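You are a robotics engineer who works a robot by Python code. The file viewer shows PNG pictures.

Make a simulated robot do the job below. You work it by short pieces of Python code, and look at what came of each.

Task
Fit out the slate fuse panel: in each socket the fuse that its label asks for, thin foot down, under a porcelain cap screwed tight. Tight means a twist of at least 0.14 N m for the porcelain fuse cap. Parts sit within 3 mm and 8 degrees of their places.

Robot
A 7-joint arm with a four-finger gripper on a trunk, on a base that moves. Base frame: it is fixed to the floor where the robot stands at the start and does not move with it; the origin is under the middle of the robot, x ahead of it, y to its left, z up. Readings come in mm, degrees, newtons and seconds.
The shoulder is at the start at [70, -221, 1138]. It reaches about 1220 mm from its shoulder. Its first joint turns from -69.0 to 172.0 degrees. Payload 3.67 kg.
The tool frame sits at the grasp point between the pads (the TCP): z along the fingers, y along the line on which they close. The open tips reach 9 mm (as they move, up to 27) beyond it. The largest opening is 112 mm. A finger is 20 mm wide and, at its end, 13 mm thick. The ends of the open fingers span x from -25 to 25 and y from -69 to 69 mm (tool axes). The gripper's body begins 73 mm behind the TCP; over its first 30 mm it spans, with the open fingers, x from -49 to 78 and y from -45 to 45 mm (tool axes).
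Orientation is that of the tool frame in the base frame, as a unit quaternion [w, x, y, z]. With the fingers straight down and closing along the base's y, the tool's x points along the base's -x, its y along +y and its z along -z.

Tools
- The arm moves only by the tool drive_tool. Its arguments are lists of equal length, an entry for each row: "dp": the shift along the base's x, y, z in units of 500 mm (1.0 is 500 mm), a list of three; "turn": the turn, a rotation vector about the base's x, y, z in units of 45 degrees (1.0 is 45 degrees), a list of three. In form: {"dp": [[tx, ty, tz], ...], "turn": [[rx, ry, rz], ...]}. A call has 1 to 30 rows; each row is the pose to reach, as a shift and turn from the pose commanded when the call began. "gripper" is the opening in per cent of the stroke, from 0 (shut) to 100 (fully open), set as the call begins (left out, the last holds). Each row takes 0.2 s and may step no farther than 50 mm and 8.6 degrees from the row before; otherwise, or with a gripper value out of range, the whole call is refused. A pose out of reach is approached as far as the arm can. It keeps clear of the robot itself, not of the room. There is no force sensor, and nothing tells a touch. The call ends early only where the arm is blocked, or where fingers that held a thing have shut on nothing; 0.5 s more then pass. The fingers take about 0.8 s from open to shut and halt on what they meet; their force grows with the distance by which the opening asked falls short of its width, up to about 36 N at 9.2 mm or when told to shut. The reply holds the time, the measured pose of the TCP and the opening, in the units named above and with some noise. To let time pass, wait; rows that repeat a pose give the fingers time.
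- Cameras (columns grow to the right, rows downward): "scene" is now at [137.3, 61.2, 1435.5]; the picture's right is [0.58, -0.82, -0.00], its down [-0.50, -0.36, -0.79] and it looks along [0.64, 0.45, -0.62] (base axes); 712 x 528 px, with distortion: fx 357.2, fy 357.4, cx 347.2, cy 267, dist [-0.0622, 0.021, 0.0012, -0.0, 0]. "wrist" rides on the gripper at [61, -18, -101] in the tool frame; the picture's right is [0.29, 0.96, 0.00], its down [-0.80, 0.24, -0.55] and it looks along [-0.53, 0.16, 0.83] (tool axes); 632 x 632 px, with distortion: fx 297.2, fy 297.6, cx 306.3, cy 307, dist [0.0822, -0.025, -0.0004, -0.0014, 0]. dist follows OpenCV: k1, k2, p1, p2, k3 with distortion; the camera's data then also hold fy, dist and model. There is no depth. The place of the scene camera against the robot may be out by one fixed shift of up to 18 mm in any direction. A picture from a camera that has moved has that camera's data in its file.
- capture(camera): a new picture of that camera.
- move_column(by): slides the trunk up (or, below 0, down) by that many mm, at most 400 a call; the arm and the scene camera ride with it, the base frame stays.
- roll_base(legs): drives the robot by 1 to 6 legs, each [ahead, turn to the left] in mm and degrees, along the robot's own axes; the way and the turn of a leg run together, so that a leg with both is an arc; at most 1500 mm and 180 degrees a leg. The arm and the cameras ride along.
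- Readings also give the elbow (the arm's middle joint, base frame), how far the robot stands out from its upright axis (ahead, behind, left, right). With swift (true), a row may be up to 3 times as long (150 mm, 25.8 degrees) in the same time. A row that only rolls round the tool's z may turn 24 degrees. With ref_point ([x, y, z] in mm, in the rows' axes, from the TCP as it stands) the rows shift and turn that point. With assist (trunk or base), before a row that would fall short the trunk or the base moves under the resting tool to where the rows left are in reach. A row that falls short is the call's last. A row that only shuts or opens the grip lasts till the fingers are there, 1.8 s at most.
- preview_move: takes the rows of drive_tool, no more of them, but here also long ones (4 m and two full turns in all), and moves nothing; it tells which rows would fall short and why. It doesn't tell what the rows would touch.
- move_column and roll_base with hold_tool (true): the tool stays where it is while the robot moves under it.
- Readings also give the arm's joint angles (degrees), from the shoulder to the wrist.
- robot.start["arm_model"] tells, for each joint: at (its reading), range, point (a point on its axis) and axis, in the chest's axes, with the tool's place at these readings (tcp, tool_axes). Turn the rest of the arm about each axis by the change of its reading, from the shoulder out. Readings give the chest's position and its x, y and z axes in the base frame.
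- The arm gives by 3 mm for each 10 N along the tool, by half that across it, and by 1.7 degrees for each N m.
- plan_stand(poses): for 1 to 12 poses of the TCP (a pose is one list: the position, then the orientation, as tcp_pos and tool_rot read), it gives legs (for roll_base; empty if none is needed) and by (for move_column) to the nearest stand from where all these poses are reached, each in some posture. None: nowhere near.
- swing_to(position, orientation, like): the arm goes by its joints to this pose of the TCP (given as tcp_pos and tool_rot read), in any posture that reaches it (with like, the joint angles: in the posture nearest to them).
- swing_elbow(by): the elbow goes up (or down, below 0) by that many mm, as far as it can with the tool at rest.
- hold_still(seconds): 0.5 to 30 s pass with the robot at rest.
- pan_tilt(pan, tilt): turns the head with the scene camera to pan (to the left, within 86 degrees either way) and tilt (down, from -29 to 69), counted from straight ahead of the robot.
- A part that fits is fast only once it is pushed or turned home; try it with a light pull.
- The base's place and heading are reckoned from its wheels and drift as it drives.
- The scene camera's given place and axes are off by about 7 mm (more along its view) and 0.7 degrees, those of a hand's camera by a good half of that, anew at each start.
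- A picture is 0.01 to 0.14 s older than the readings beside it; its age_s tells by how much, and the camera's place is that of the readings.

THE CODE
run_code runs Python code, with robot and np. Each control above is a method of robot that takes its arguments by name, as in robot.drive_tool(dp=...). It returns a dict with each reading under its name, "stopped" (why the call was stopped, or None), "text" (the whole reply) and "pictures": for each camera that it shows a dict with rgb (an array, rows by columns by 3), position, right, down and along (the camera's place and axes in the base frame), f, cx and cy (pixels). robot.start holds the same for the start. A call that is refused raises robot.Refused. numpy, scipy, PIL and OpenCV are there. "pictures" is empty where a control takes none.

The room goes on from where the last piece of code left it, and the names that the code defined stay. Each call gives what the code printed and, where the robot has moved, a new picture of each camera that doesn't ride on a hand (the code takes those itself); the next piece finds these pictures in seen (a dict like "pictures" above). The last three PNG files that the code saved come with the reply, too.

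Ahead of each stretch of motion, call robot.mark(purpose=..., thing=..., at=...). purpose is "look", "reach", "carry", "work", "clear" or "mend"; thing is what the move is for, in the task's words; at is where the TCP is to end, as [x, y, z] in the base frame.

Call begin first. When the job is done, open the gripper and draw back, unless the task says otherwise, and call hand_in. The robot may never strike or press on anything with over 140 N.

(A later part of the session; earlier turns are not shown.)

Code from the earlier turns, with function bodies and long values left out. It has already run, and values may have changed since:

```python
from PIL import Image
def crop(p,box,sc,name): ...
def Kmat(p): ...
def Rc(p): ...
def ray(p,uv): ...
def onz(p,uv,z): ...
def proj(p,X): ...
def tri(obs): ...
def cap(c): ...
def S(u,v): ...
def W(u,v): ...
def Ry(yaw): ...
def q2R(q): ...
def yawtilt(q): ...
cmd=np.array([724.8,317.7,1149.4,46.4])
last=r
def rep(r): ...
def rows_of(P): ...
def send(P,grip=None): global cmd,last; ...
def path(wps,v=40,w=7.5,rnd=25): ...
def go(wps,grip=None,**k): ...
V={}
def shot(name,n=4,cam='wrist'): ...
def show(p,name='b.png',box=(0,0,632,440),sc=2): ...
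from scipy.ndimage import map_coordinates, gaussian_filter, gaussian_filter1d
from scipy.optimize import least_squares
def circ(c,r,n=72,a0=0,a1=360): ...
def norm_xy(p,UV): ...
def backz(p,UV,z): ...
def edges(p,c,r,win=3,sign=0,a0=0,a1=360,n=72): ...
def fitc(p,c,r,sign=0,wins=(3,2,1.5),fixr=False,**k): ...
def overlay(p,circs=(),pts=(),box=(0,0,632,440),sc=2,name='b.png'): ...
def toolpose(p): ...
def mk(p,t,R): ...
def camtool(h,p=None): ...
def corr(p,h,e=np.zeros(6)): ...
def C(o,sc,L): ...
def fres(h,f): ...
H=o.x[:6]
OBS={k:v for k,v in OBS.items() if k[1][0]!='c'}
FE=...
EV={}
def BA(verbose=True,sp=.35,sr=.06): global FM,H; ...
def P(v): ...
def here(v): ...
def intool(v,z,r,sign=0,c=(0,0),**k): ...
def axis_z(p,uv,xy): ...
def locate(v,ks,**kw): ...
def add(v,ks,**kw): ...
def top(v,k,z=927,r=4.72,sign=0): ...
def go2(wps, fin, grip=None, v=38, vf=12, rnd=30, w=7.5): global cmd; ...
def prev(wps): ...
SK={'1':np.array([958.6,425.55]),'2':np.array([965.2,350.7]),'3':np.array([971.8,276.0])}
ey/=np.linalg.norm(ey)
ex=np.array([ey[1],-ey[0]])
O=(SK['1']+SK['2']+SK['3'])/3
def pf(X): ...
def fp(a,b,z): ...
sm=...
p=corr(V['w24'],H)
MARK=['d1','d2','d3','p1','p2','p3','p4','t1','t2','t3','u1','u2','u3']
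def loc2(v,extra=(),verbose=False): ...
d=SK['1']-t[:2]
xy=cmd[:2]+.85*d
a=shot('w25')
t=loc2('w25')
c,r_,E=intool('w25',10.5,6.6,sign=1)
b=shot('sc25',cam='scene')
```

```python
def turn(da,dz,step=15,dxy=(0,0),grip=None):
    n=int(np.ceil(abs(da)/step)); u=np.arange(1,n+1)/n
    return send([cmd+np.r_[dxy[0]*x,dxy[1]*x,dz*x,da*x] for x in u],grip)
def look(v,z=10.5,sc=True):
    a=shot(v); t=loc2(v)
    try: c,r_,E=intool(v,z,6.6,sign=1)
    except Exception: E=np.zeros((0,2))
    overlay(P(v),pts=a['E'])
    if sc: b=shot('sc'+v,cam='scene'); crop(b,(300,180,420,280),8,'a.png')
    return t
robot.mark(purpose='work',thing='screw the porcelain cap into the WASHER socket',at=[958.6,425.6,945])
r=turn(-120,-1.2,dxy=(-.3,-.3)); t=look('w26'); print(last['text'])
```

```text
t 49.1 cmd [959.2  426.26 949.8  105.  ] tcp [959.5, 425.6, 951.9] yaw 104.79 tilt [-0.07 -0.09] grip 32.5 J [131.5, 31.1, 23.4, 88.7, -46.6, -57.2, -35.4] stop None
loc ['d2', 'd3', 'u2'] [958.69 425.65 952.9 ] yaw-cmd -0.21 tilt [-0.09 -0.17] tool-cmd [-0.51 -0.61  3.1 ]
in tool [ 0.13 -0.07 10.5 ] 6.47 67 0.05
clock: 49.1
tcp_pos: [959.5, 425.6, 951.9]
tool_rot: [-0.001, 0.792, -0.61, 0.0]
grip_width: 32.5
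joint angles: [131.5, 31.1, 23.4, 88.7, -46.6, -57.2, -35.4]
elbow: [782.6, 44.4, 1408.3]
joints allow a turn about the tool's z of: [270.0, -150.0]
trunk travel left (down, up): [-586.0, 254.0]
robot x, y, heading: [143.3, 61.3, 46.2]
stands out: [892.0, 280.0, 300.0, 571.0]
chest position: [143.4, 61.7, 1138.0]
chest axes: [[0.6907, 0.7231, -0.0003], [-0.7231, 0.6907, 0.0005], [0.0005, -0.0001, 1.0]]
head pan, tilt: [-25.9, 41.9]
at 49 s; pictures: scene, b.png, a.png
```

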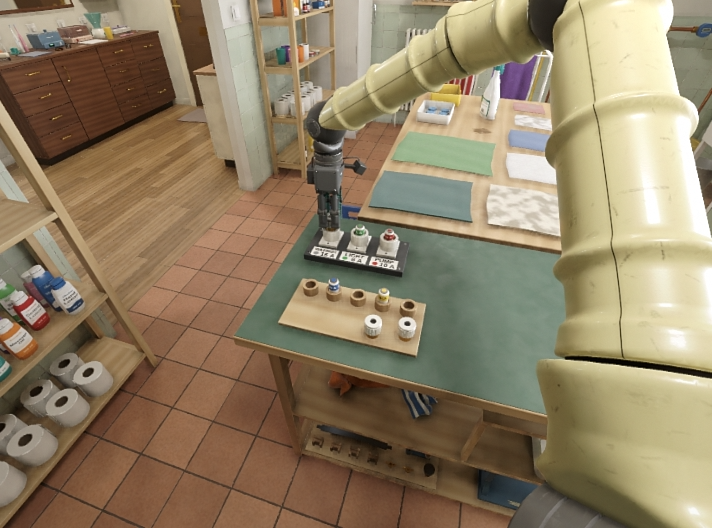

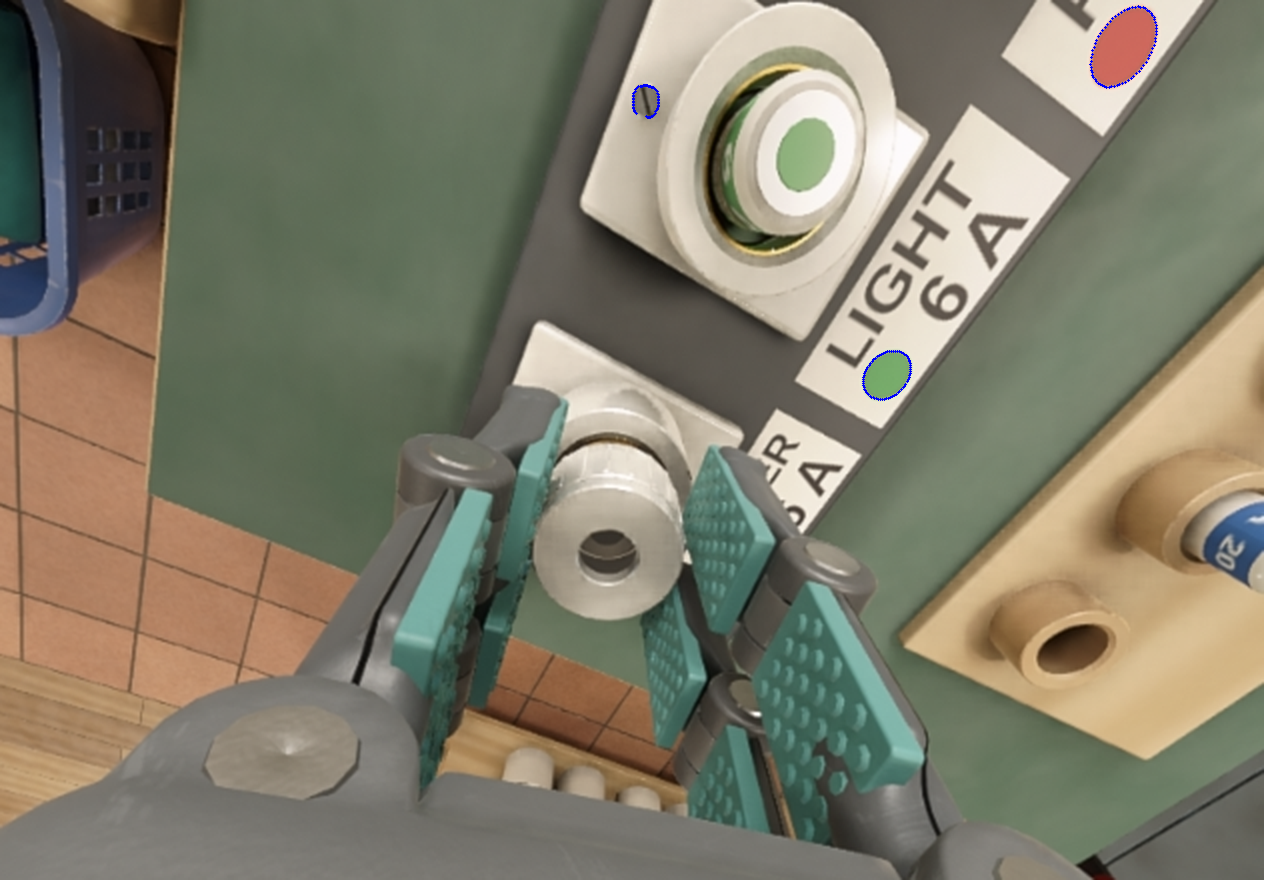

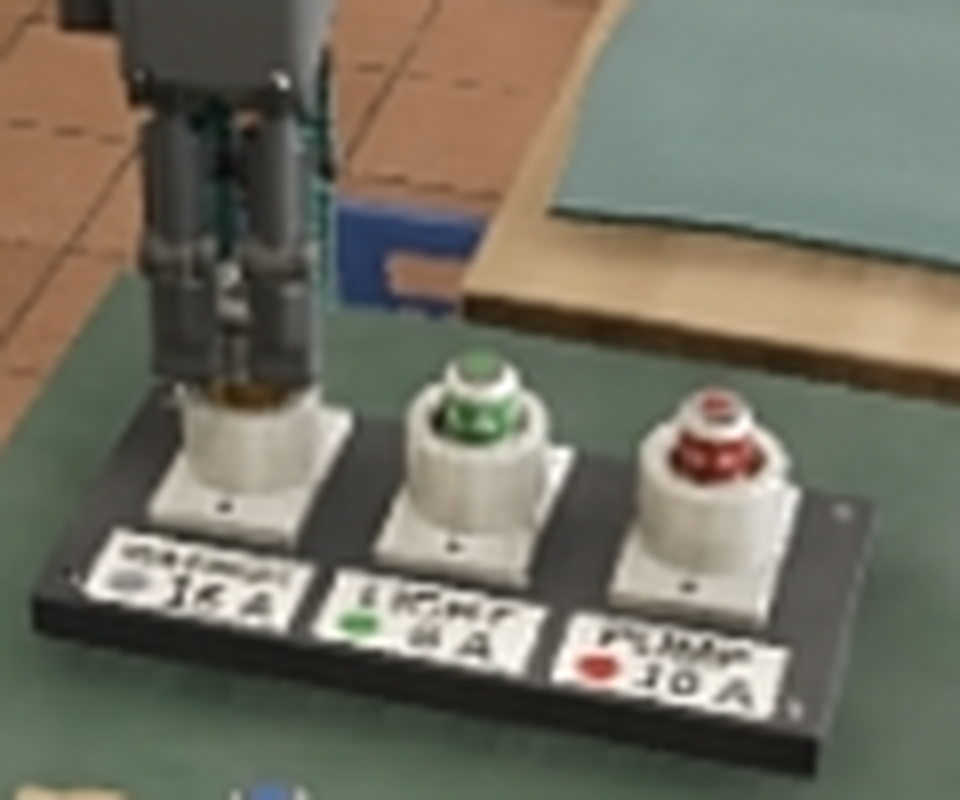

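```python
def unwrap(v,z0=10.5,r=17.1):
    pc=camtool(H,V[v]); th=np.radians(np.arange(-70,45,.125)); zs=z0+np.arange(-1,25,.2)[::-1]
    X=np.array([[r*np.cos(t),r*np.sin(t),z] for z in zs for t in th]); U=proj(pc,X).reshape(len(zs),len(th),2)
    I=map_coordinates(V[v]['rgb'].mean(2),[U[...,1],U[...,0]],order=3)
    J=I-gaussian_filter1d(I,60,axis=1); return np.clip(128+J*6,0,255).astype(np.uint8)
def ribs(vs,name='c.png',**k):
    L=[]
    for v in vs:
        u=unwrap(v,**k); L+=[u,np.zeros((4,u.shape[1]),np.uint8)]
    Image.fromarray(np.vstack(L)).save(name)
r=turn(-135,-1.4,step=17); t=look('w27',sc=False); ribs(['w23','w24','w25','w26','w27'])
```

```text
t 51.0 cmd [959.2  426.26 948.4  -30.  ] tcp [960.0, 425.2, 950.7] yaw -30.27 tilt [-0.39 -0.13] grip 32.5 J [135.6, 9.7, -2.5, 88.8, -7.4, -46.0, 73.1] stop None
loc ['d1', 'd2', 'd3', 'p1', 't1', 't2', 't3', 'u3'] [958.55 425.69 950.85] yaw-cmd 0.02 tilt [-0.4  -0.08] tool-cmd [-0.65 -0.57  2.45]
in tool [-0.16  0.1  10.5 ] 6.53 61 0.13
at 51 s; pictures: scene, b.png, c.png
```

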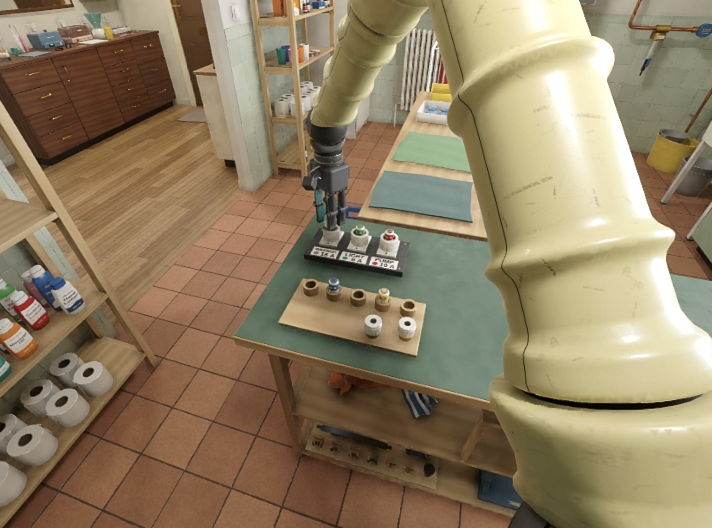

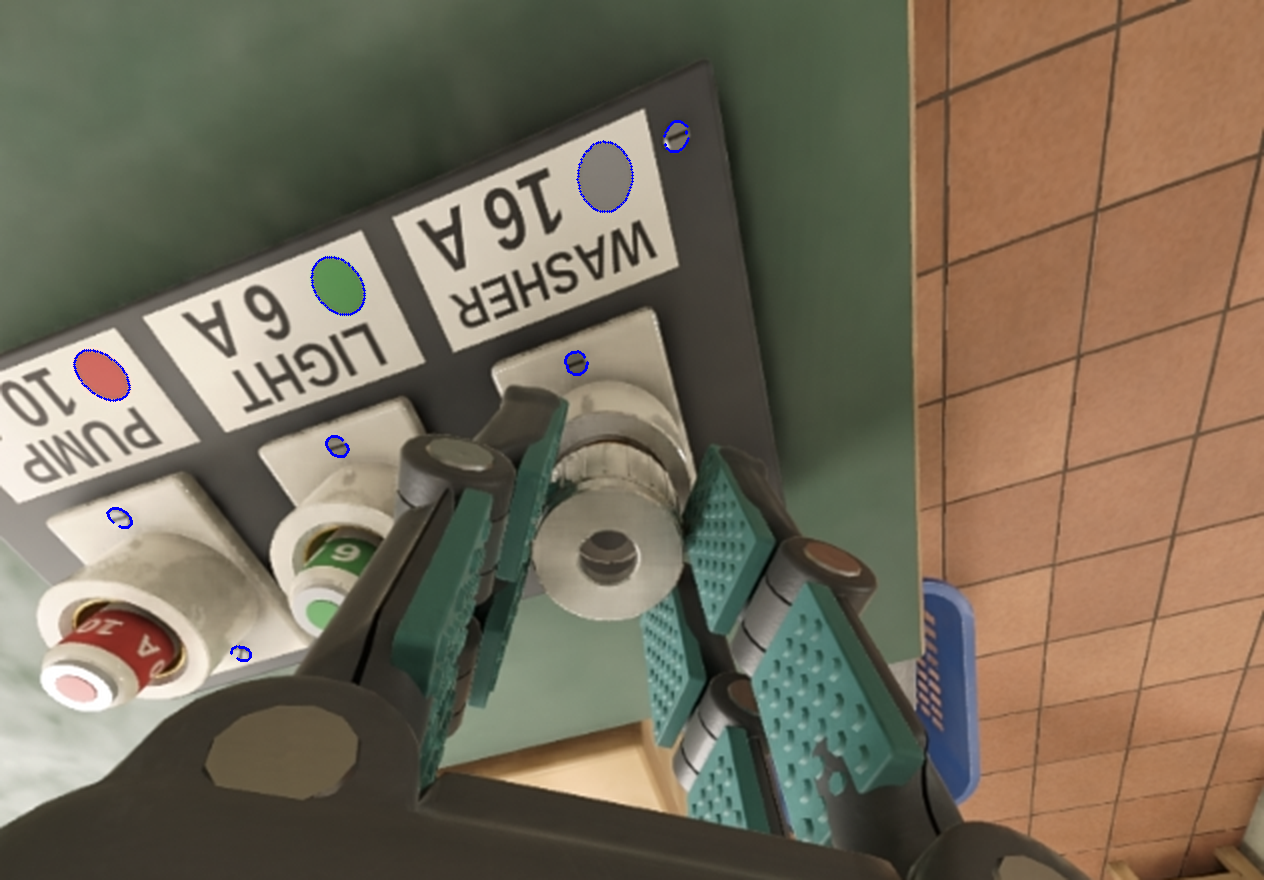

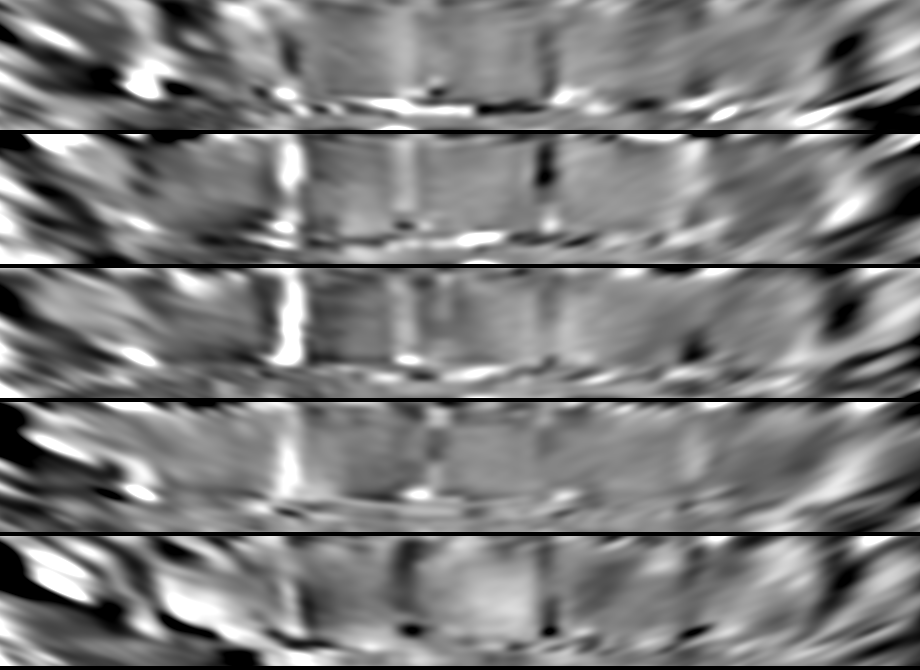

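```python
r=turn(-55,-.6,step=14); t=look('w28',sc=False); ribs(['w24','w26','w27','w28']); print(last['text'])
```

```text
t 52.1 cmd [959.2  426.26 947.8  -85.  ] tcp [959.4, 425.4, 950.4] yaw -85.22 tilt [-0.23 -0.25] grip 32.5 J [134.3, 0.6, -12.6, 88.7, 12.0, -46.5, 114.0] stop None
loc ['d1', 'p1', 'p2', 'u2'] [958.44 425.31 950.12] yaw-cmd -0.10 tilt [-0.23 -0.25] tool-cmd [-0.76 -0.95  2.32]
in tool [-0.04  0.13 10.5 ] 6.46 63 0.09
clock: 52.1
tcp_pos: [959.4, 425.4, 950.4]
tool_rot: [0.0, 0.677, 0.736, 0.003]
grip_width: 32.5
joint angles: [134.3, 0.6, -12.6, 88.7, 12.0, -46.5, 114.0]
elbow: [634.9, 237.2, 1474.2]
joints allow a turn about the tool's z of: [80.0, -340.0]
trunk travel left (down, up): [-586.0, 254.0]
robot x, y, heading: [143.3, 61.3, 46.2]
stands out: [892.0, 280.0, 300.0, 398.0]
chest position: [142.3, 62.6, 1138.0]
chest axes: [[0.6907, 0.7231, 0.0], [-0.7231, 0.6907, -0.0002], [-0.0001, 0.0001, 1.0]]
head pan, tilt: [-25.9, 41.9]
at 52 s; pictures: scene, b.png, c.png
```

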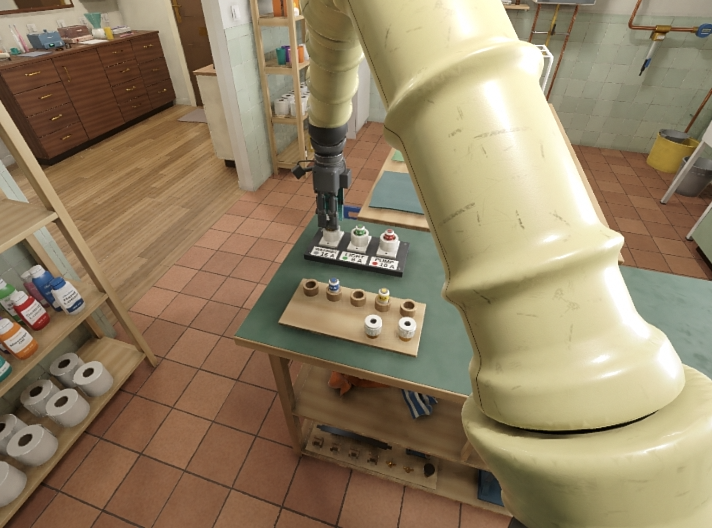

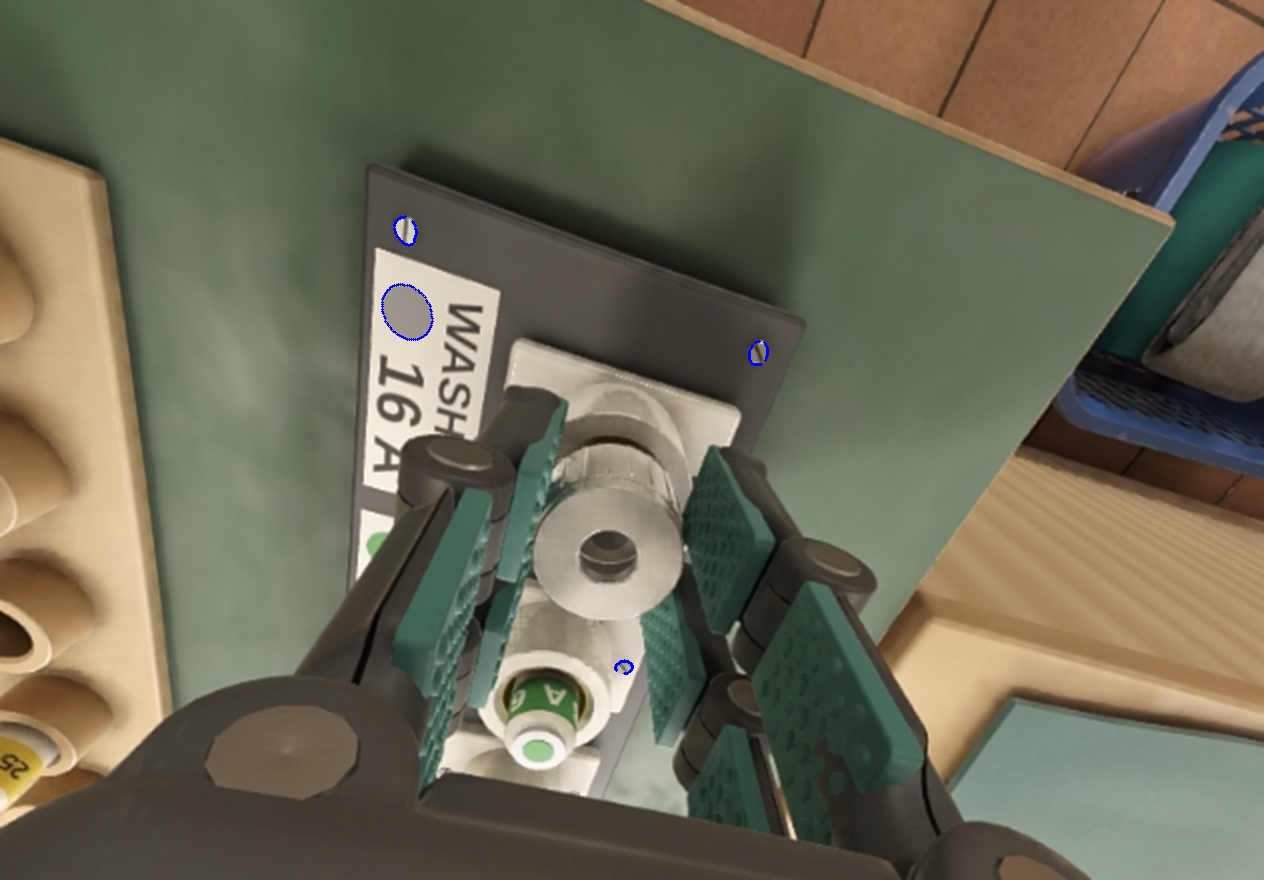

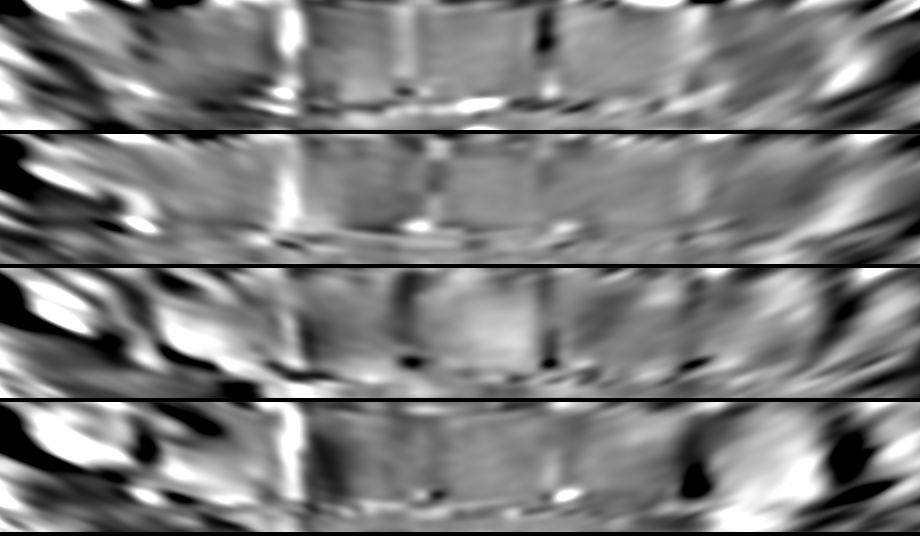

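```python
r=turn(-60,-.7,step=15); t=look('w29',sc=False); ribs(['w24','w26','w27','w28','w29']); print(last['text'])
```

```text
t 53.3 cmd [ 959.2   426.26  947.1  -145.  ] tcp [960.2, 425.3, 950.2] yaw -145.31 tilt [ 0. -0.] grip 32.5 J [130.8, -9.2, -24.3, 88.5, 31.6, -50.9, 160.5] stop None
loc ['d2', 'p1', 'p4', 'u1', 'u3'] [958.81 425.34 949.91] yaw-cmd -0.33 tilt [-0.   -0.07] tool-cmd [-0.39 -0.92  2.81]
in tool [-0.27  0.19 10.5 ] 6.92 62 0.12
clock: 53.3
tcp_pos: [960.2, 425.3, 950.2]
tool_rot: [0.0, 0.954, 0.298, 0.0]
grip_width: 32.5
joint angles: [130.8, -9.2, -24.3, 88.5, 31.6, -50.9, 160.5]
elbow: [586.0, 304.6, 1449.7]
joints allow a turn about the tool's z of: [20.0, -360.0]
trunk travel left (down, up): [-586.0, 254.0]
robot x, y, heading: [143.3, 61.3, 46.2]
stands out: [917.0, 280.0, 300.0, 406.0]
chest position: [142.4, 61.2, 1138.4]
chest axes: [[0.6907, 0.7231, 0.0001], [-0.7231, 0.6907, 0.0003], [0.0001, -0.0003, 1.0]]
head pan, tilt: [-25.9, 41.9]
at 53 s; pictures: scene, b.png, c.png
```

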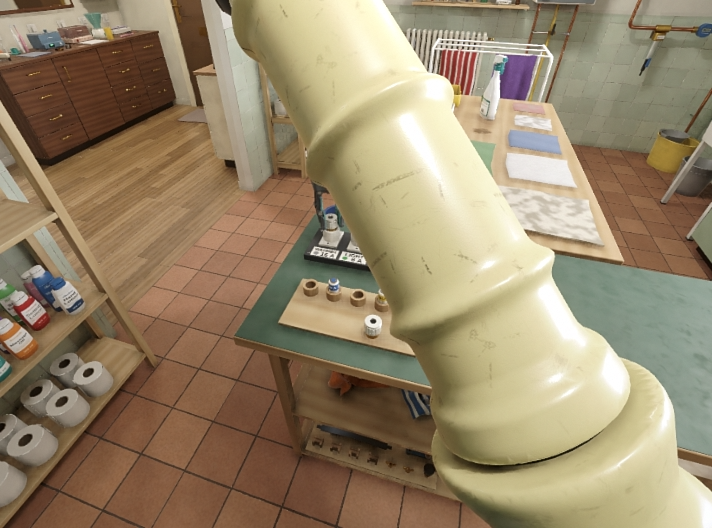

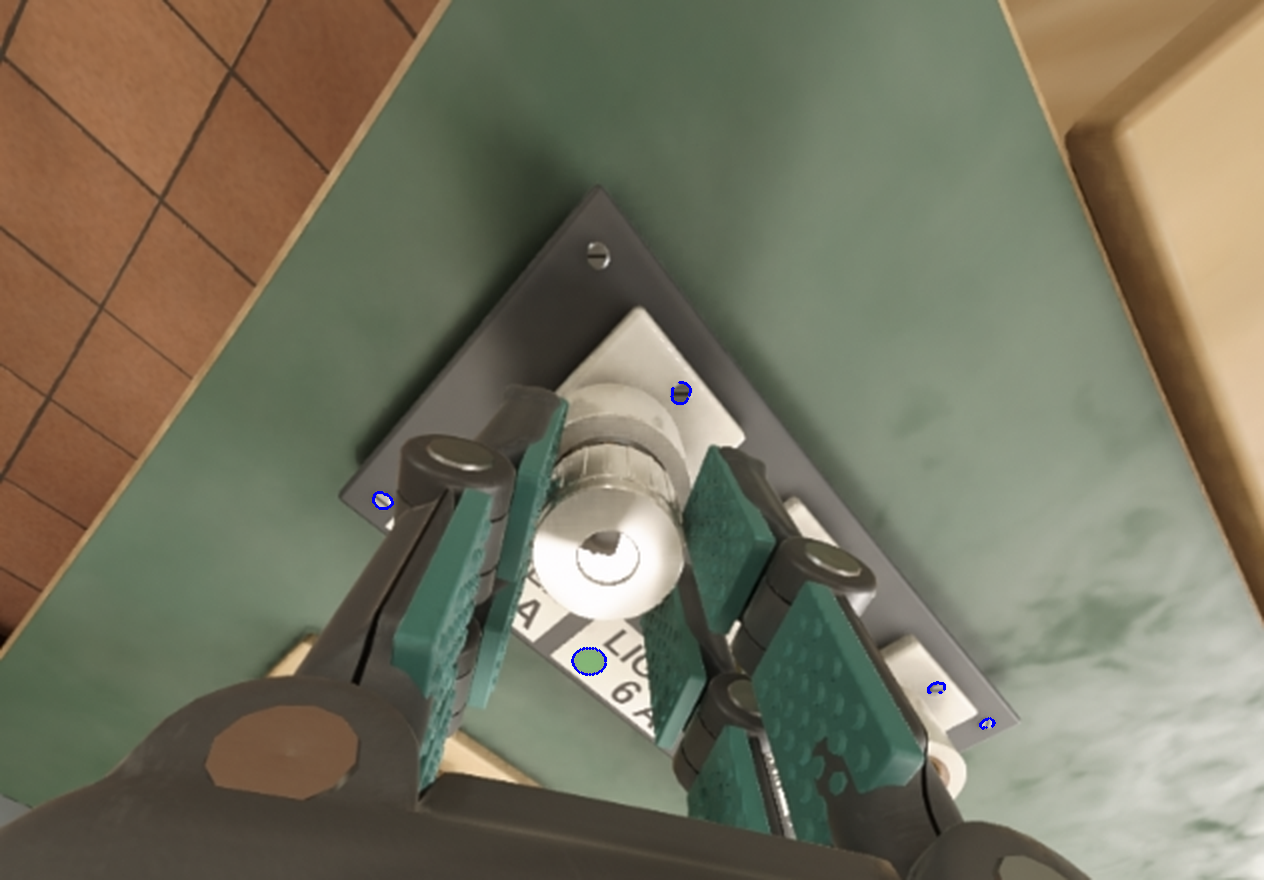

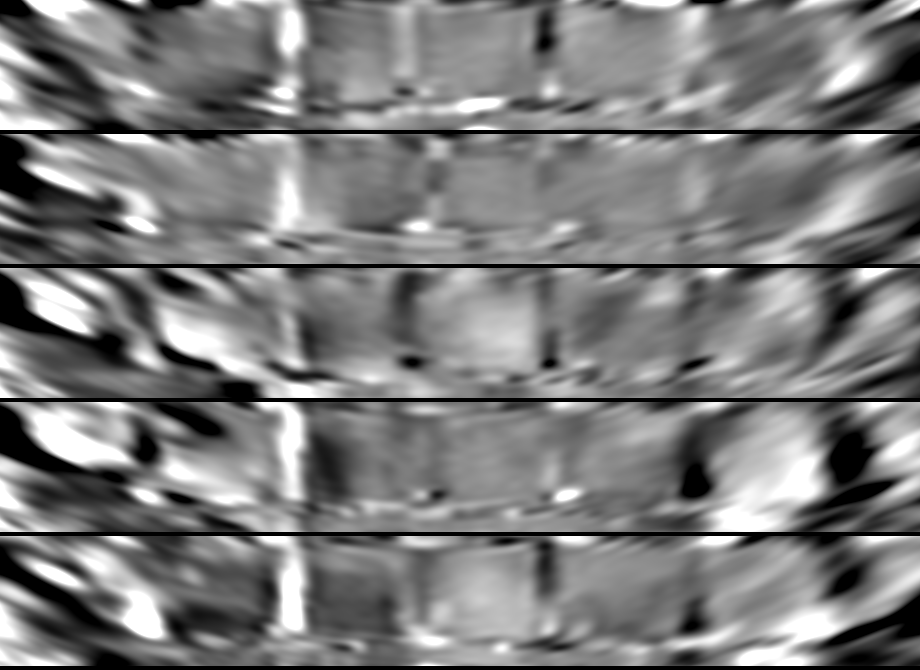

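```python
def rewind(yaw,z=None):
    c0=cmd.copy(); da=yaw-c0[3]; n=int(np.ceil(da/23))+1; wt=np.r_[.5,np.ones(n-2),.5]; u=np.cumsum(wt)/wt.sum(); dz=0 if z is None else z-c0[2]
    return send([c0]+[c0+np.r_[0,0,dz*x,da*x] for x in u],grip=46)
r=rewind(215,948); t=look('w30',z=10)
assert np.linalg.norm(t[:2]-SK['1'])<1.6
r=send([cmd+np.r_[.6*(SK['1']-t[:2]),0,0]]*2,grip=28.5); t=look('w31',z=10); ribs(['w24','w29','w30','w31'])
```

```text
t 57.6 cmd [959.2  426.26 948.   215.  ] tcp [958.8, 424.1, 948.9] yaw -145.09 tilt [-0.07  0.22] grip 45.6 J [123.9, 40.8, 40.3, 88.7, -62.2, -67.1, -137.5] stop None
loc ['d2', 'p4', 'u1', 'u3'] [958.25 424.33 949.49] yaw-cmd -0.07 tilt [-0.11  0.07] tool-cmd [-0.95 -1.93  1.49]
in tool [ 0.82 -0.35 10.  ] 6.81 66 0.14
t 58.3 cmd [959.41 426.99 948.   215.  ] tcp [959.8, 425.5, 949.8] yaw -145.09 tilt [-0.03  0.11] grip 31.9 J [123.8, 40.6, 40.3, 88.6, -62.1, -67.1, -137.6] stop None
loc ['d2', 'p1', 'p4', 'u1', 'u3'] [958.76 425.34 949.47] yaw-cmd -0.03 tilt [-0.01 -0.04] tool-cmd [-0.65 -1.66  1.47]
in tool [-0.36  0.26 10.  ] 6.93 68 0.14
at 58 s; pictures: scene, b.png, a.png, c.png
```

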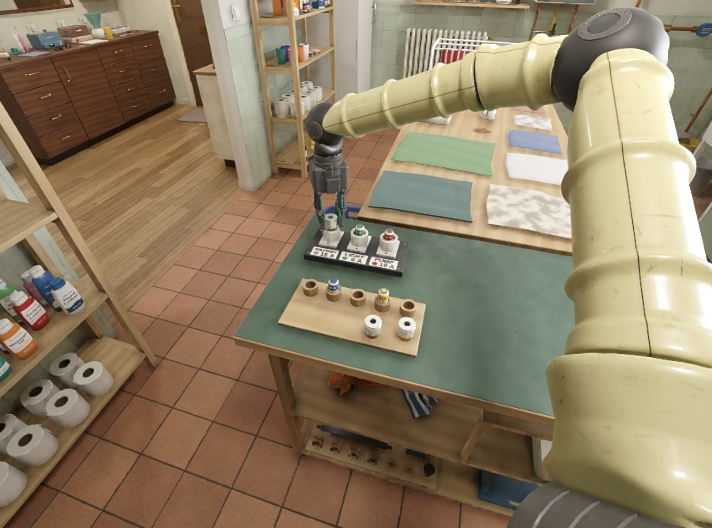

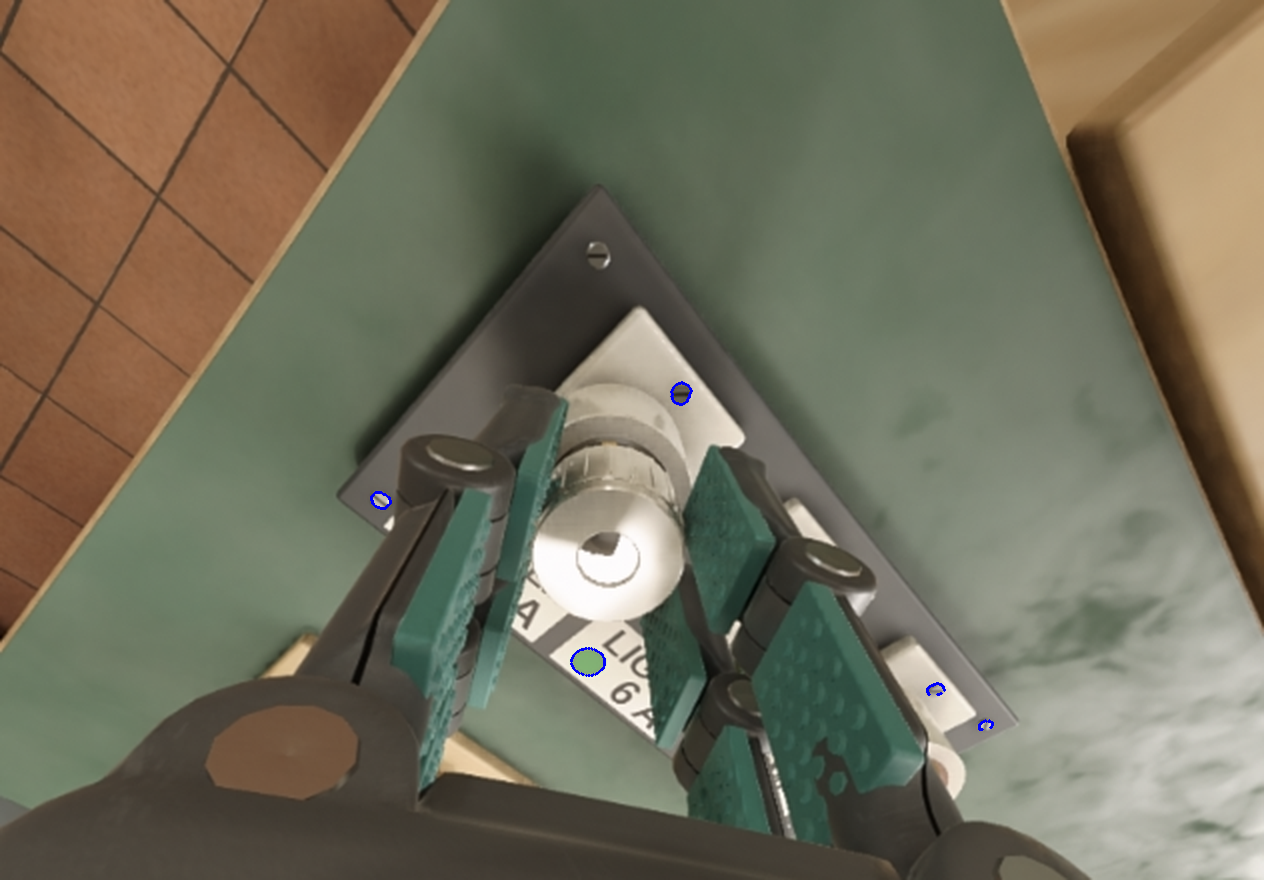

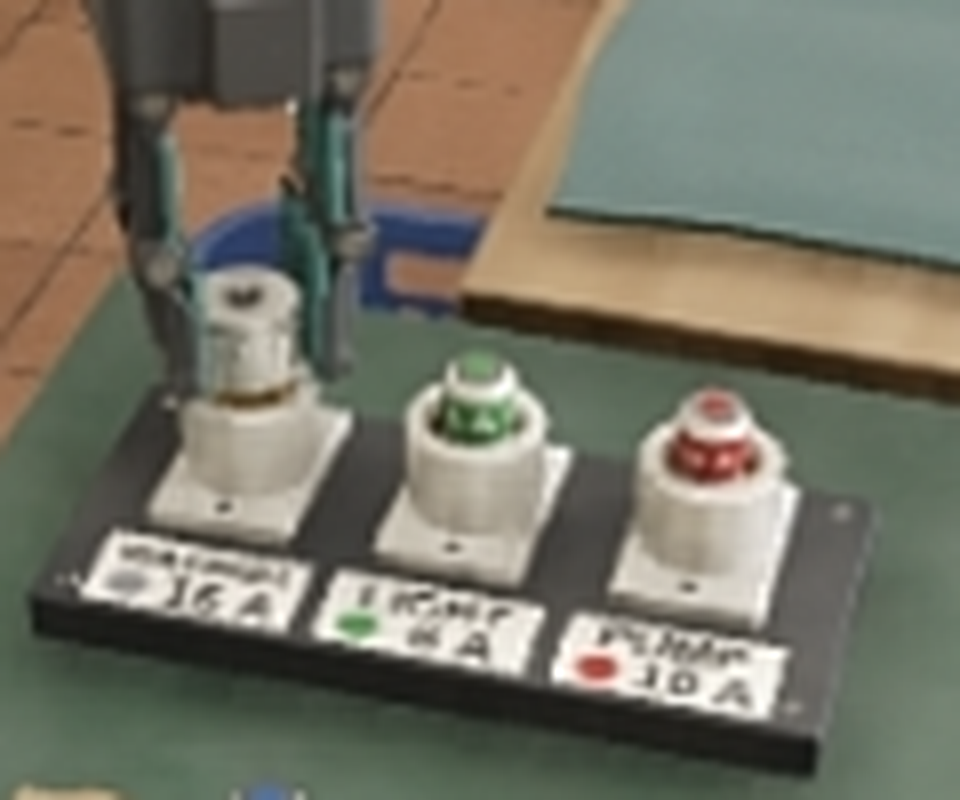

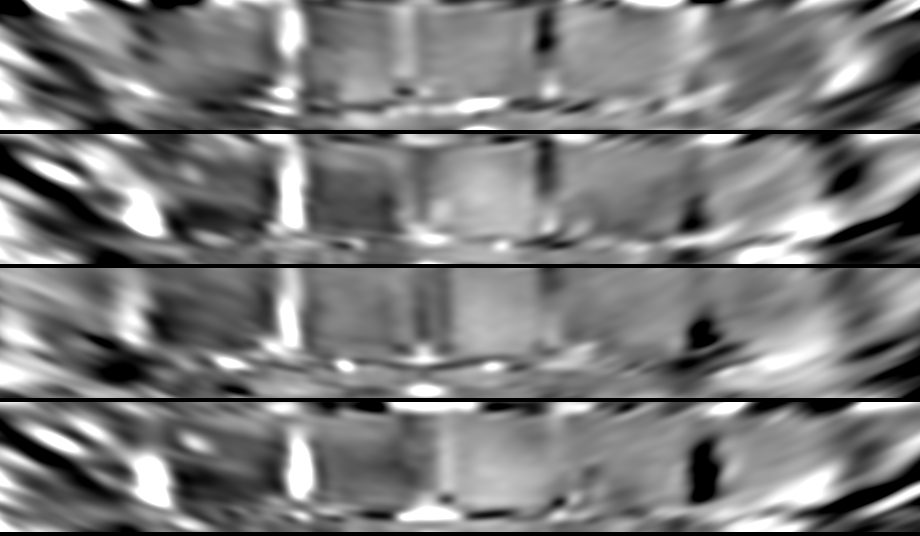

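```python
r=turn(-99,-1.7,step=17,dxy=(-.2,-.6)); t=look('w32',z=10); ribs(['w31','w32'],z0=10)
```

```text
t 59.9 cmd [959.21 426.39 946.3  116.  ] tcp [959.2, 425.9, 947.7] yaw 115.83 tilt [-0.09 -0.35] grip 31.9 J [130.3, 32.6, 25.7, 88.7, -49.2, -58.2, -45.0] stop None
loc ['d2', 'd3', 'u2'] [958.94 425.52 948.21] yaw-cmd -0.15 tilt [ 0.02 -0.19] tool-cmd [-0.27 -0.88  1.91]
in tool [-0.08  0.03 10.  ] 6.49 66 0.04
at 60 s; pictures: scene, b.png, a.png, c.png
```

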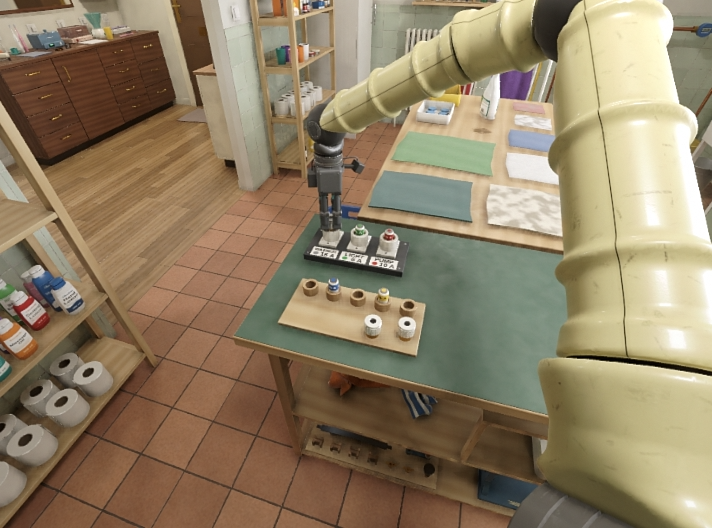

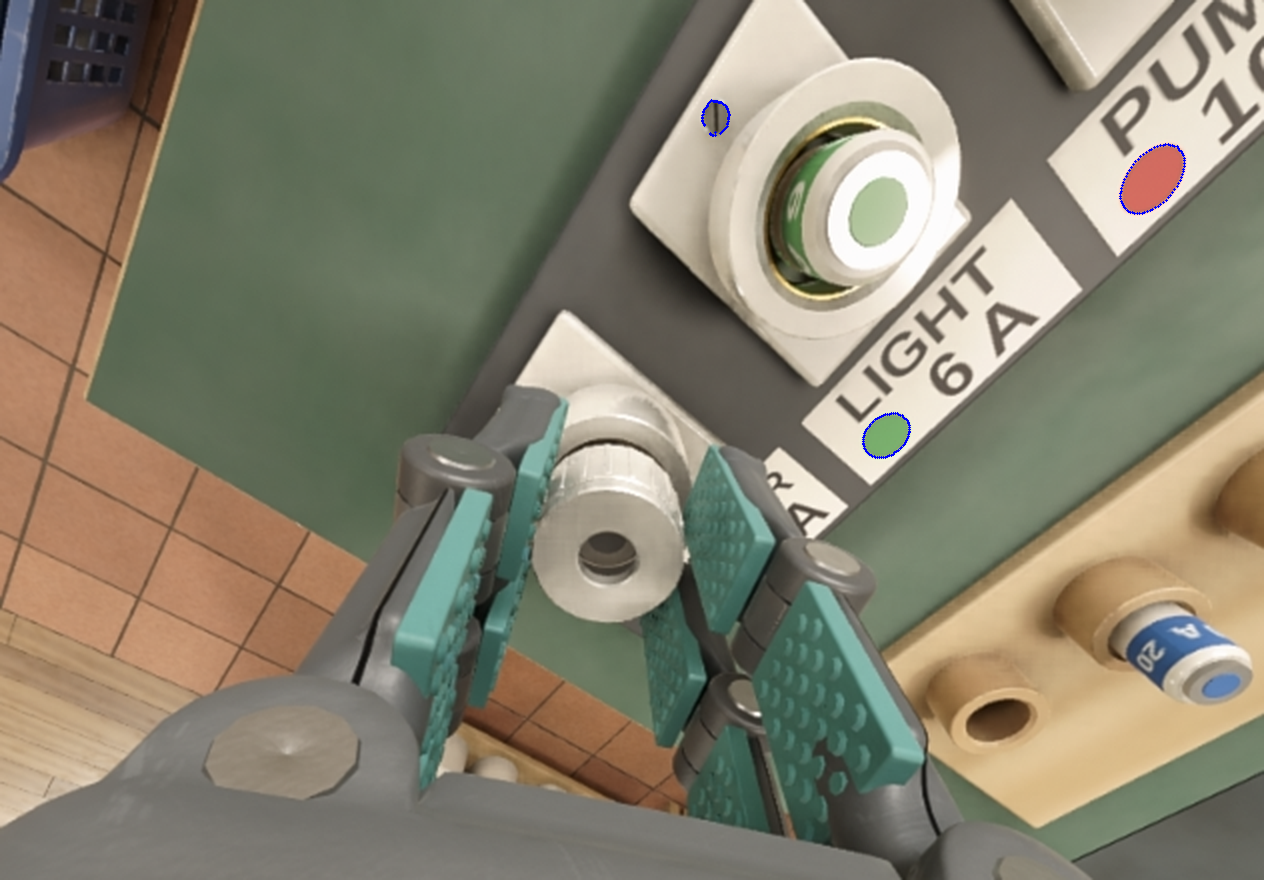

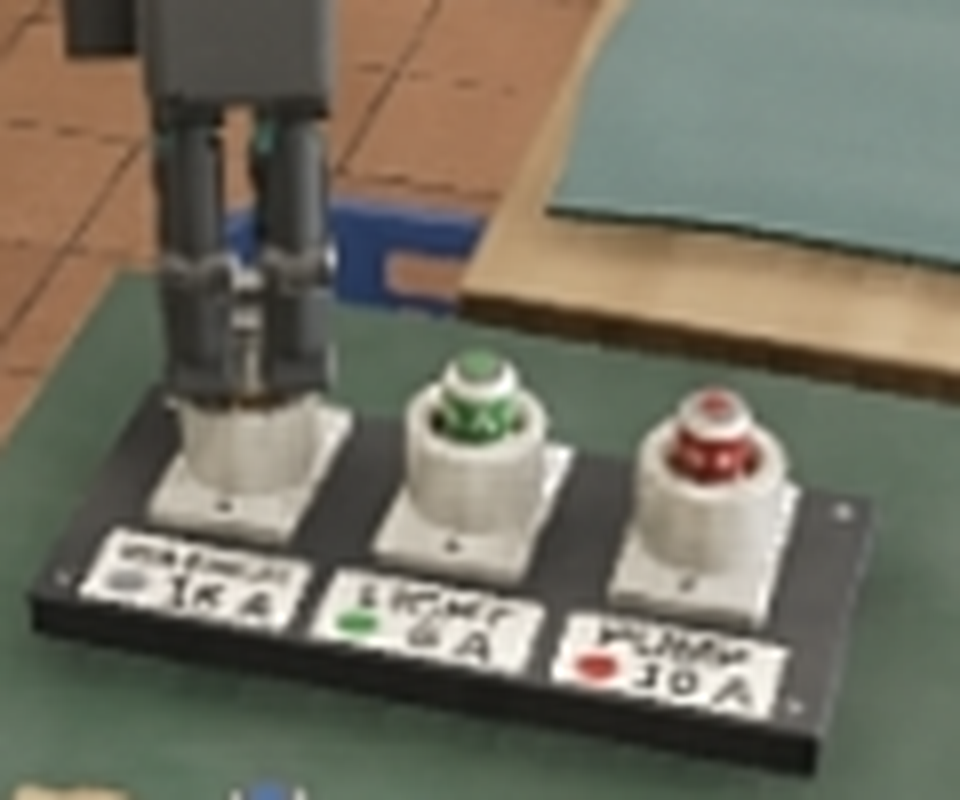

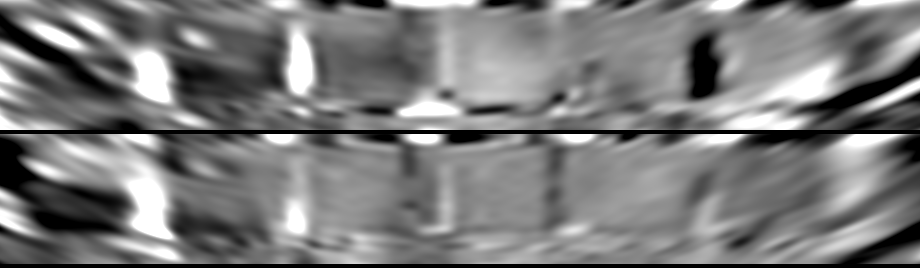

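```python
r=turn(-99,-1.2,step=17); t=look('w33',z=10,sc=False); ribs(['w31','w32','w33'],z0=10)
```

```text
t 61.4 cmd [959.21 426.39 945.1   17.  ] tcp [960.5, 424.9, 946.5] yaw 16.55 tilt [-0.29 -0.39] grip 31.9 J [135.0, 18.4, 7.1, 88.9, -24.3, -48.2, 38.3] stop None
loc ['d1', 'd2', 'p1', 't1', 't2'] [958.61 425.36 947.19] yaw-cmd -0.39 tilt [-0.15 -0.42] tool-cmd [-0.6  -1.04  2.09]
in tool [-0.48 -0.15 10.  ] 6.62 70 0.09
at 61 s; pictures: scene, b.png, c.png
```

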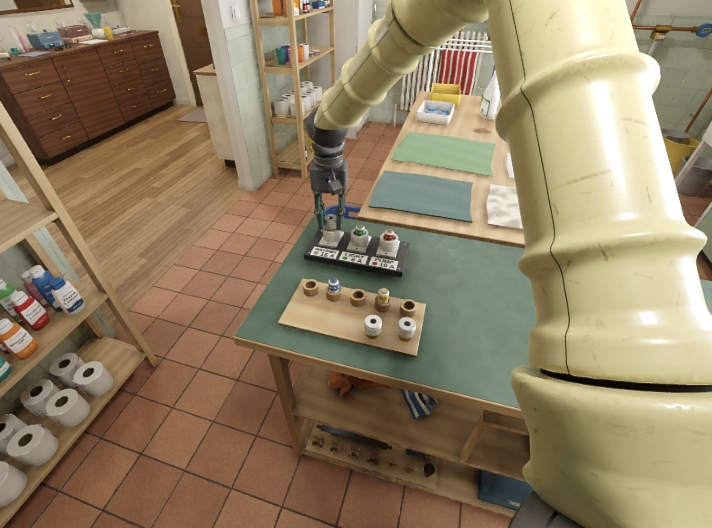

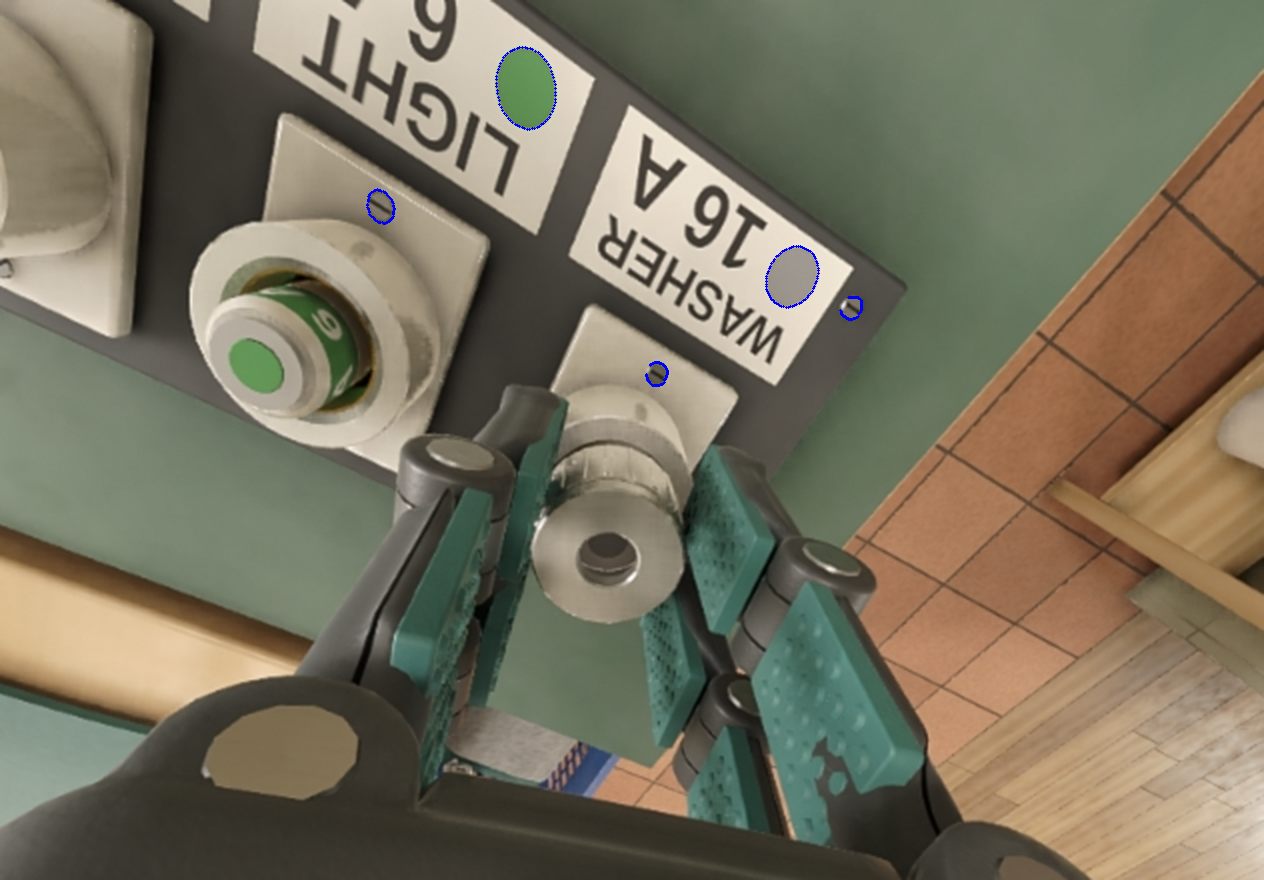

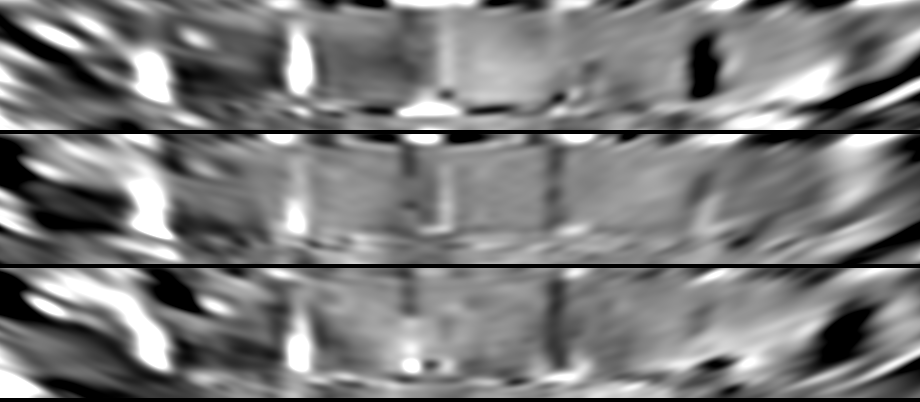

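```python
r=turn(-81,-.9,step=17); t=look('w34',z=10,sc=False); ribs(['w31','w32','w33','w34'],z0=10)
```

```text
t 62.8 cmd [959.21 426.39 944.2  -64.  ] tcp [959.0, 424.1, 946.8] yaw -64.17 tilt [-0.18 -0.29] grip 31.9 J [134.7, 4.9, -7.9, 88.8, 3.2, -45.5, 99.4] stop None
loc ['d1', 'd2', 'd3', 'p1', 'p2', 'u2'] [958.67 425.37 945.96] yaw-cmd 0.03 tilt [-0.14 -0.36] tool-cmd [-0.54 -1.02  1.76]
in tool [-0.39  0.18 10.  ] 6.54 59 0.09
at 63 s; pictures: scene, b.png, c.png
```

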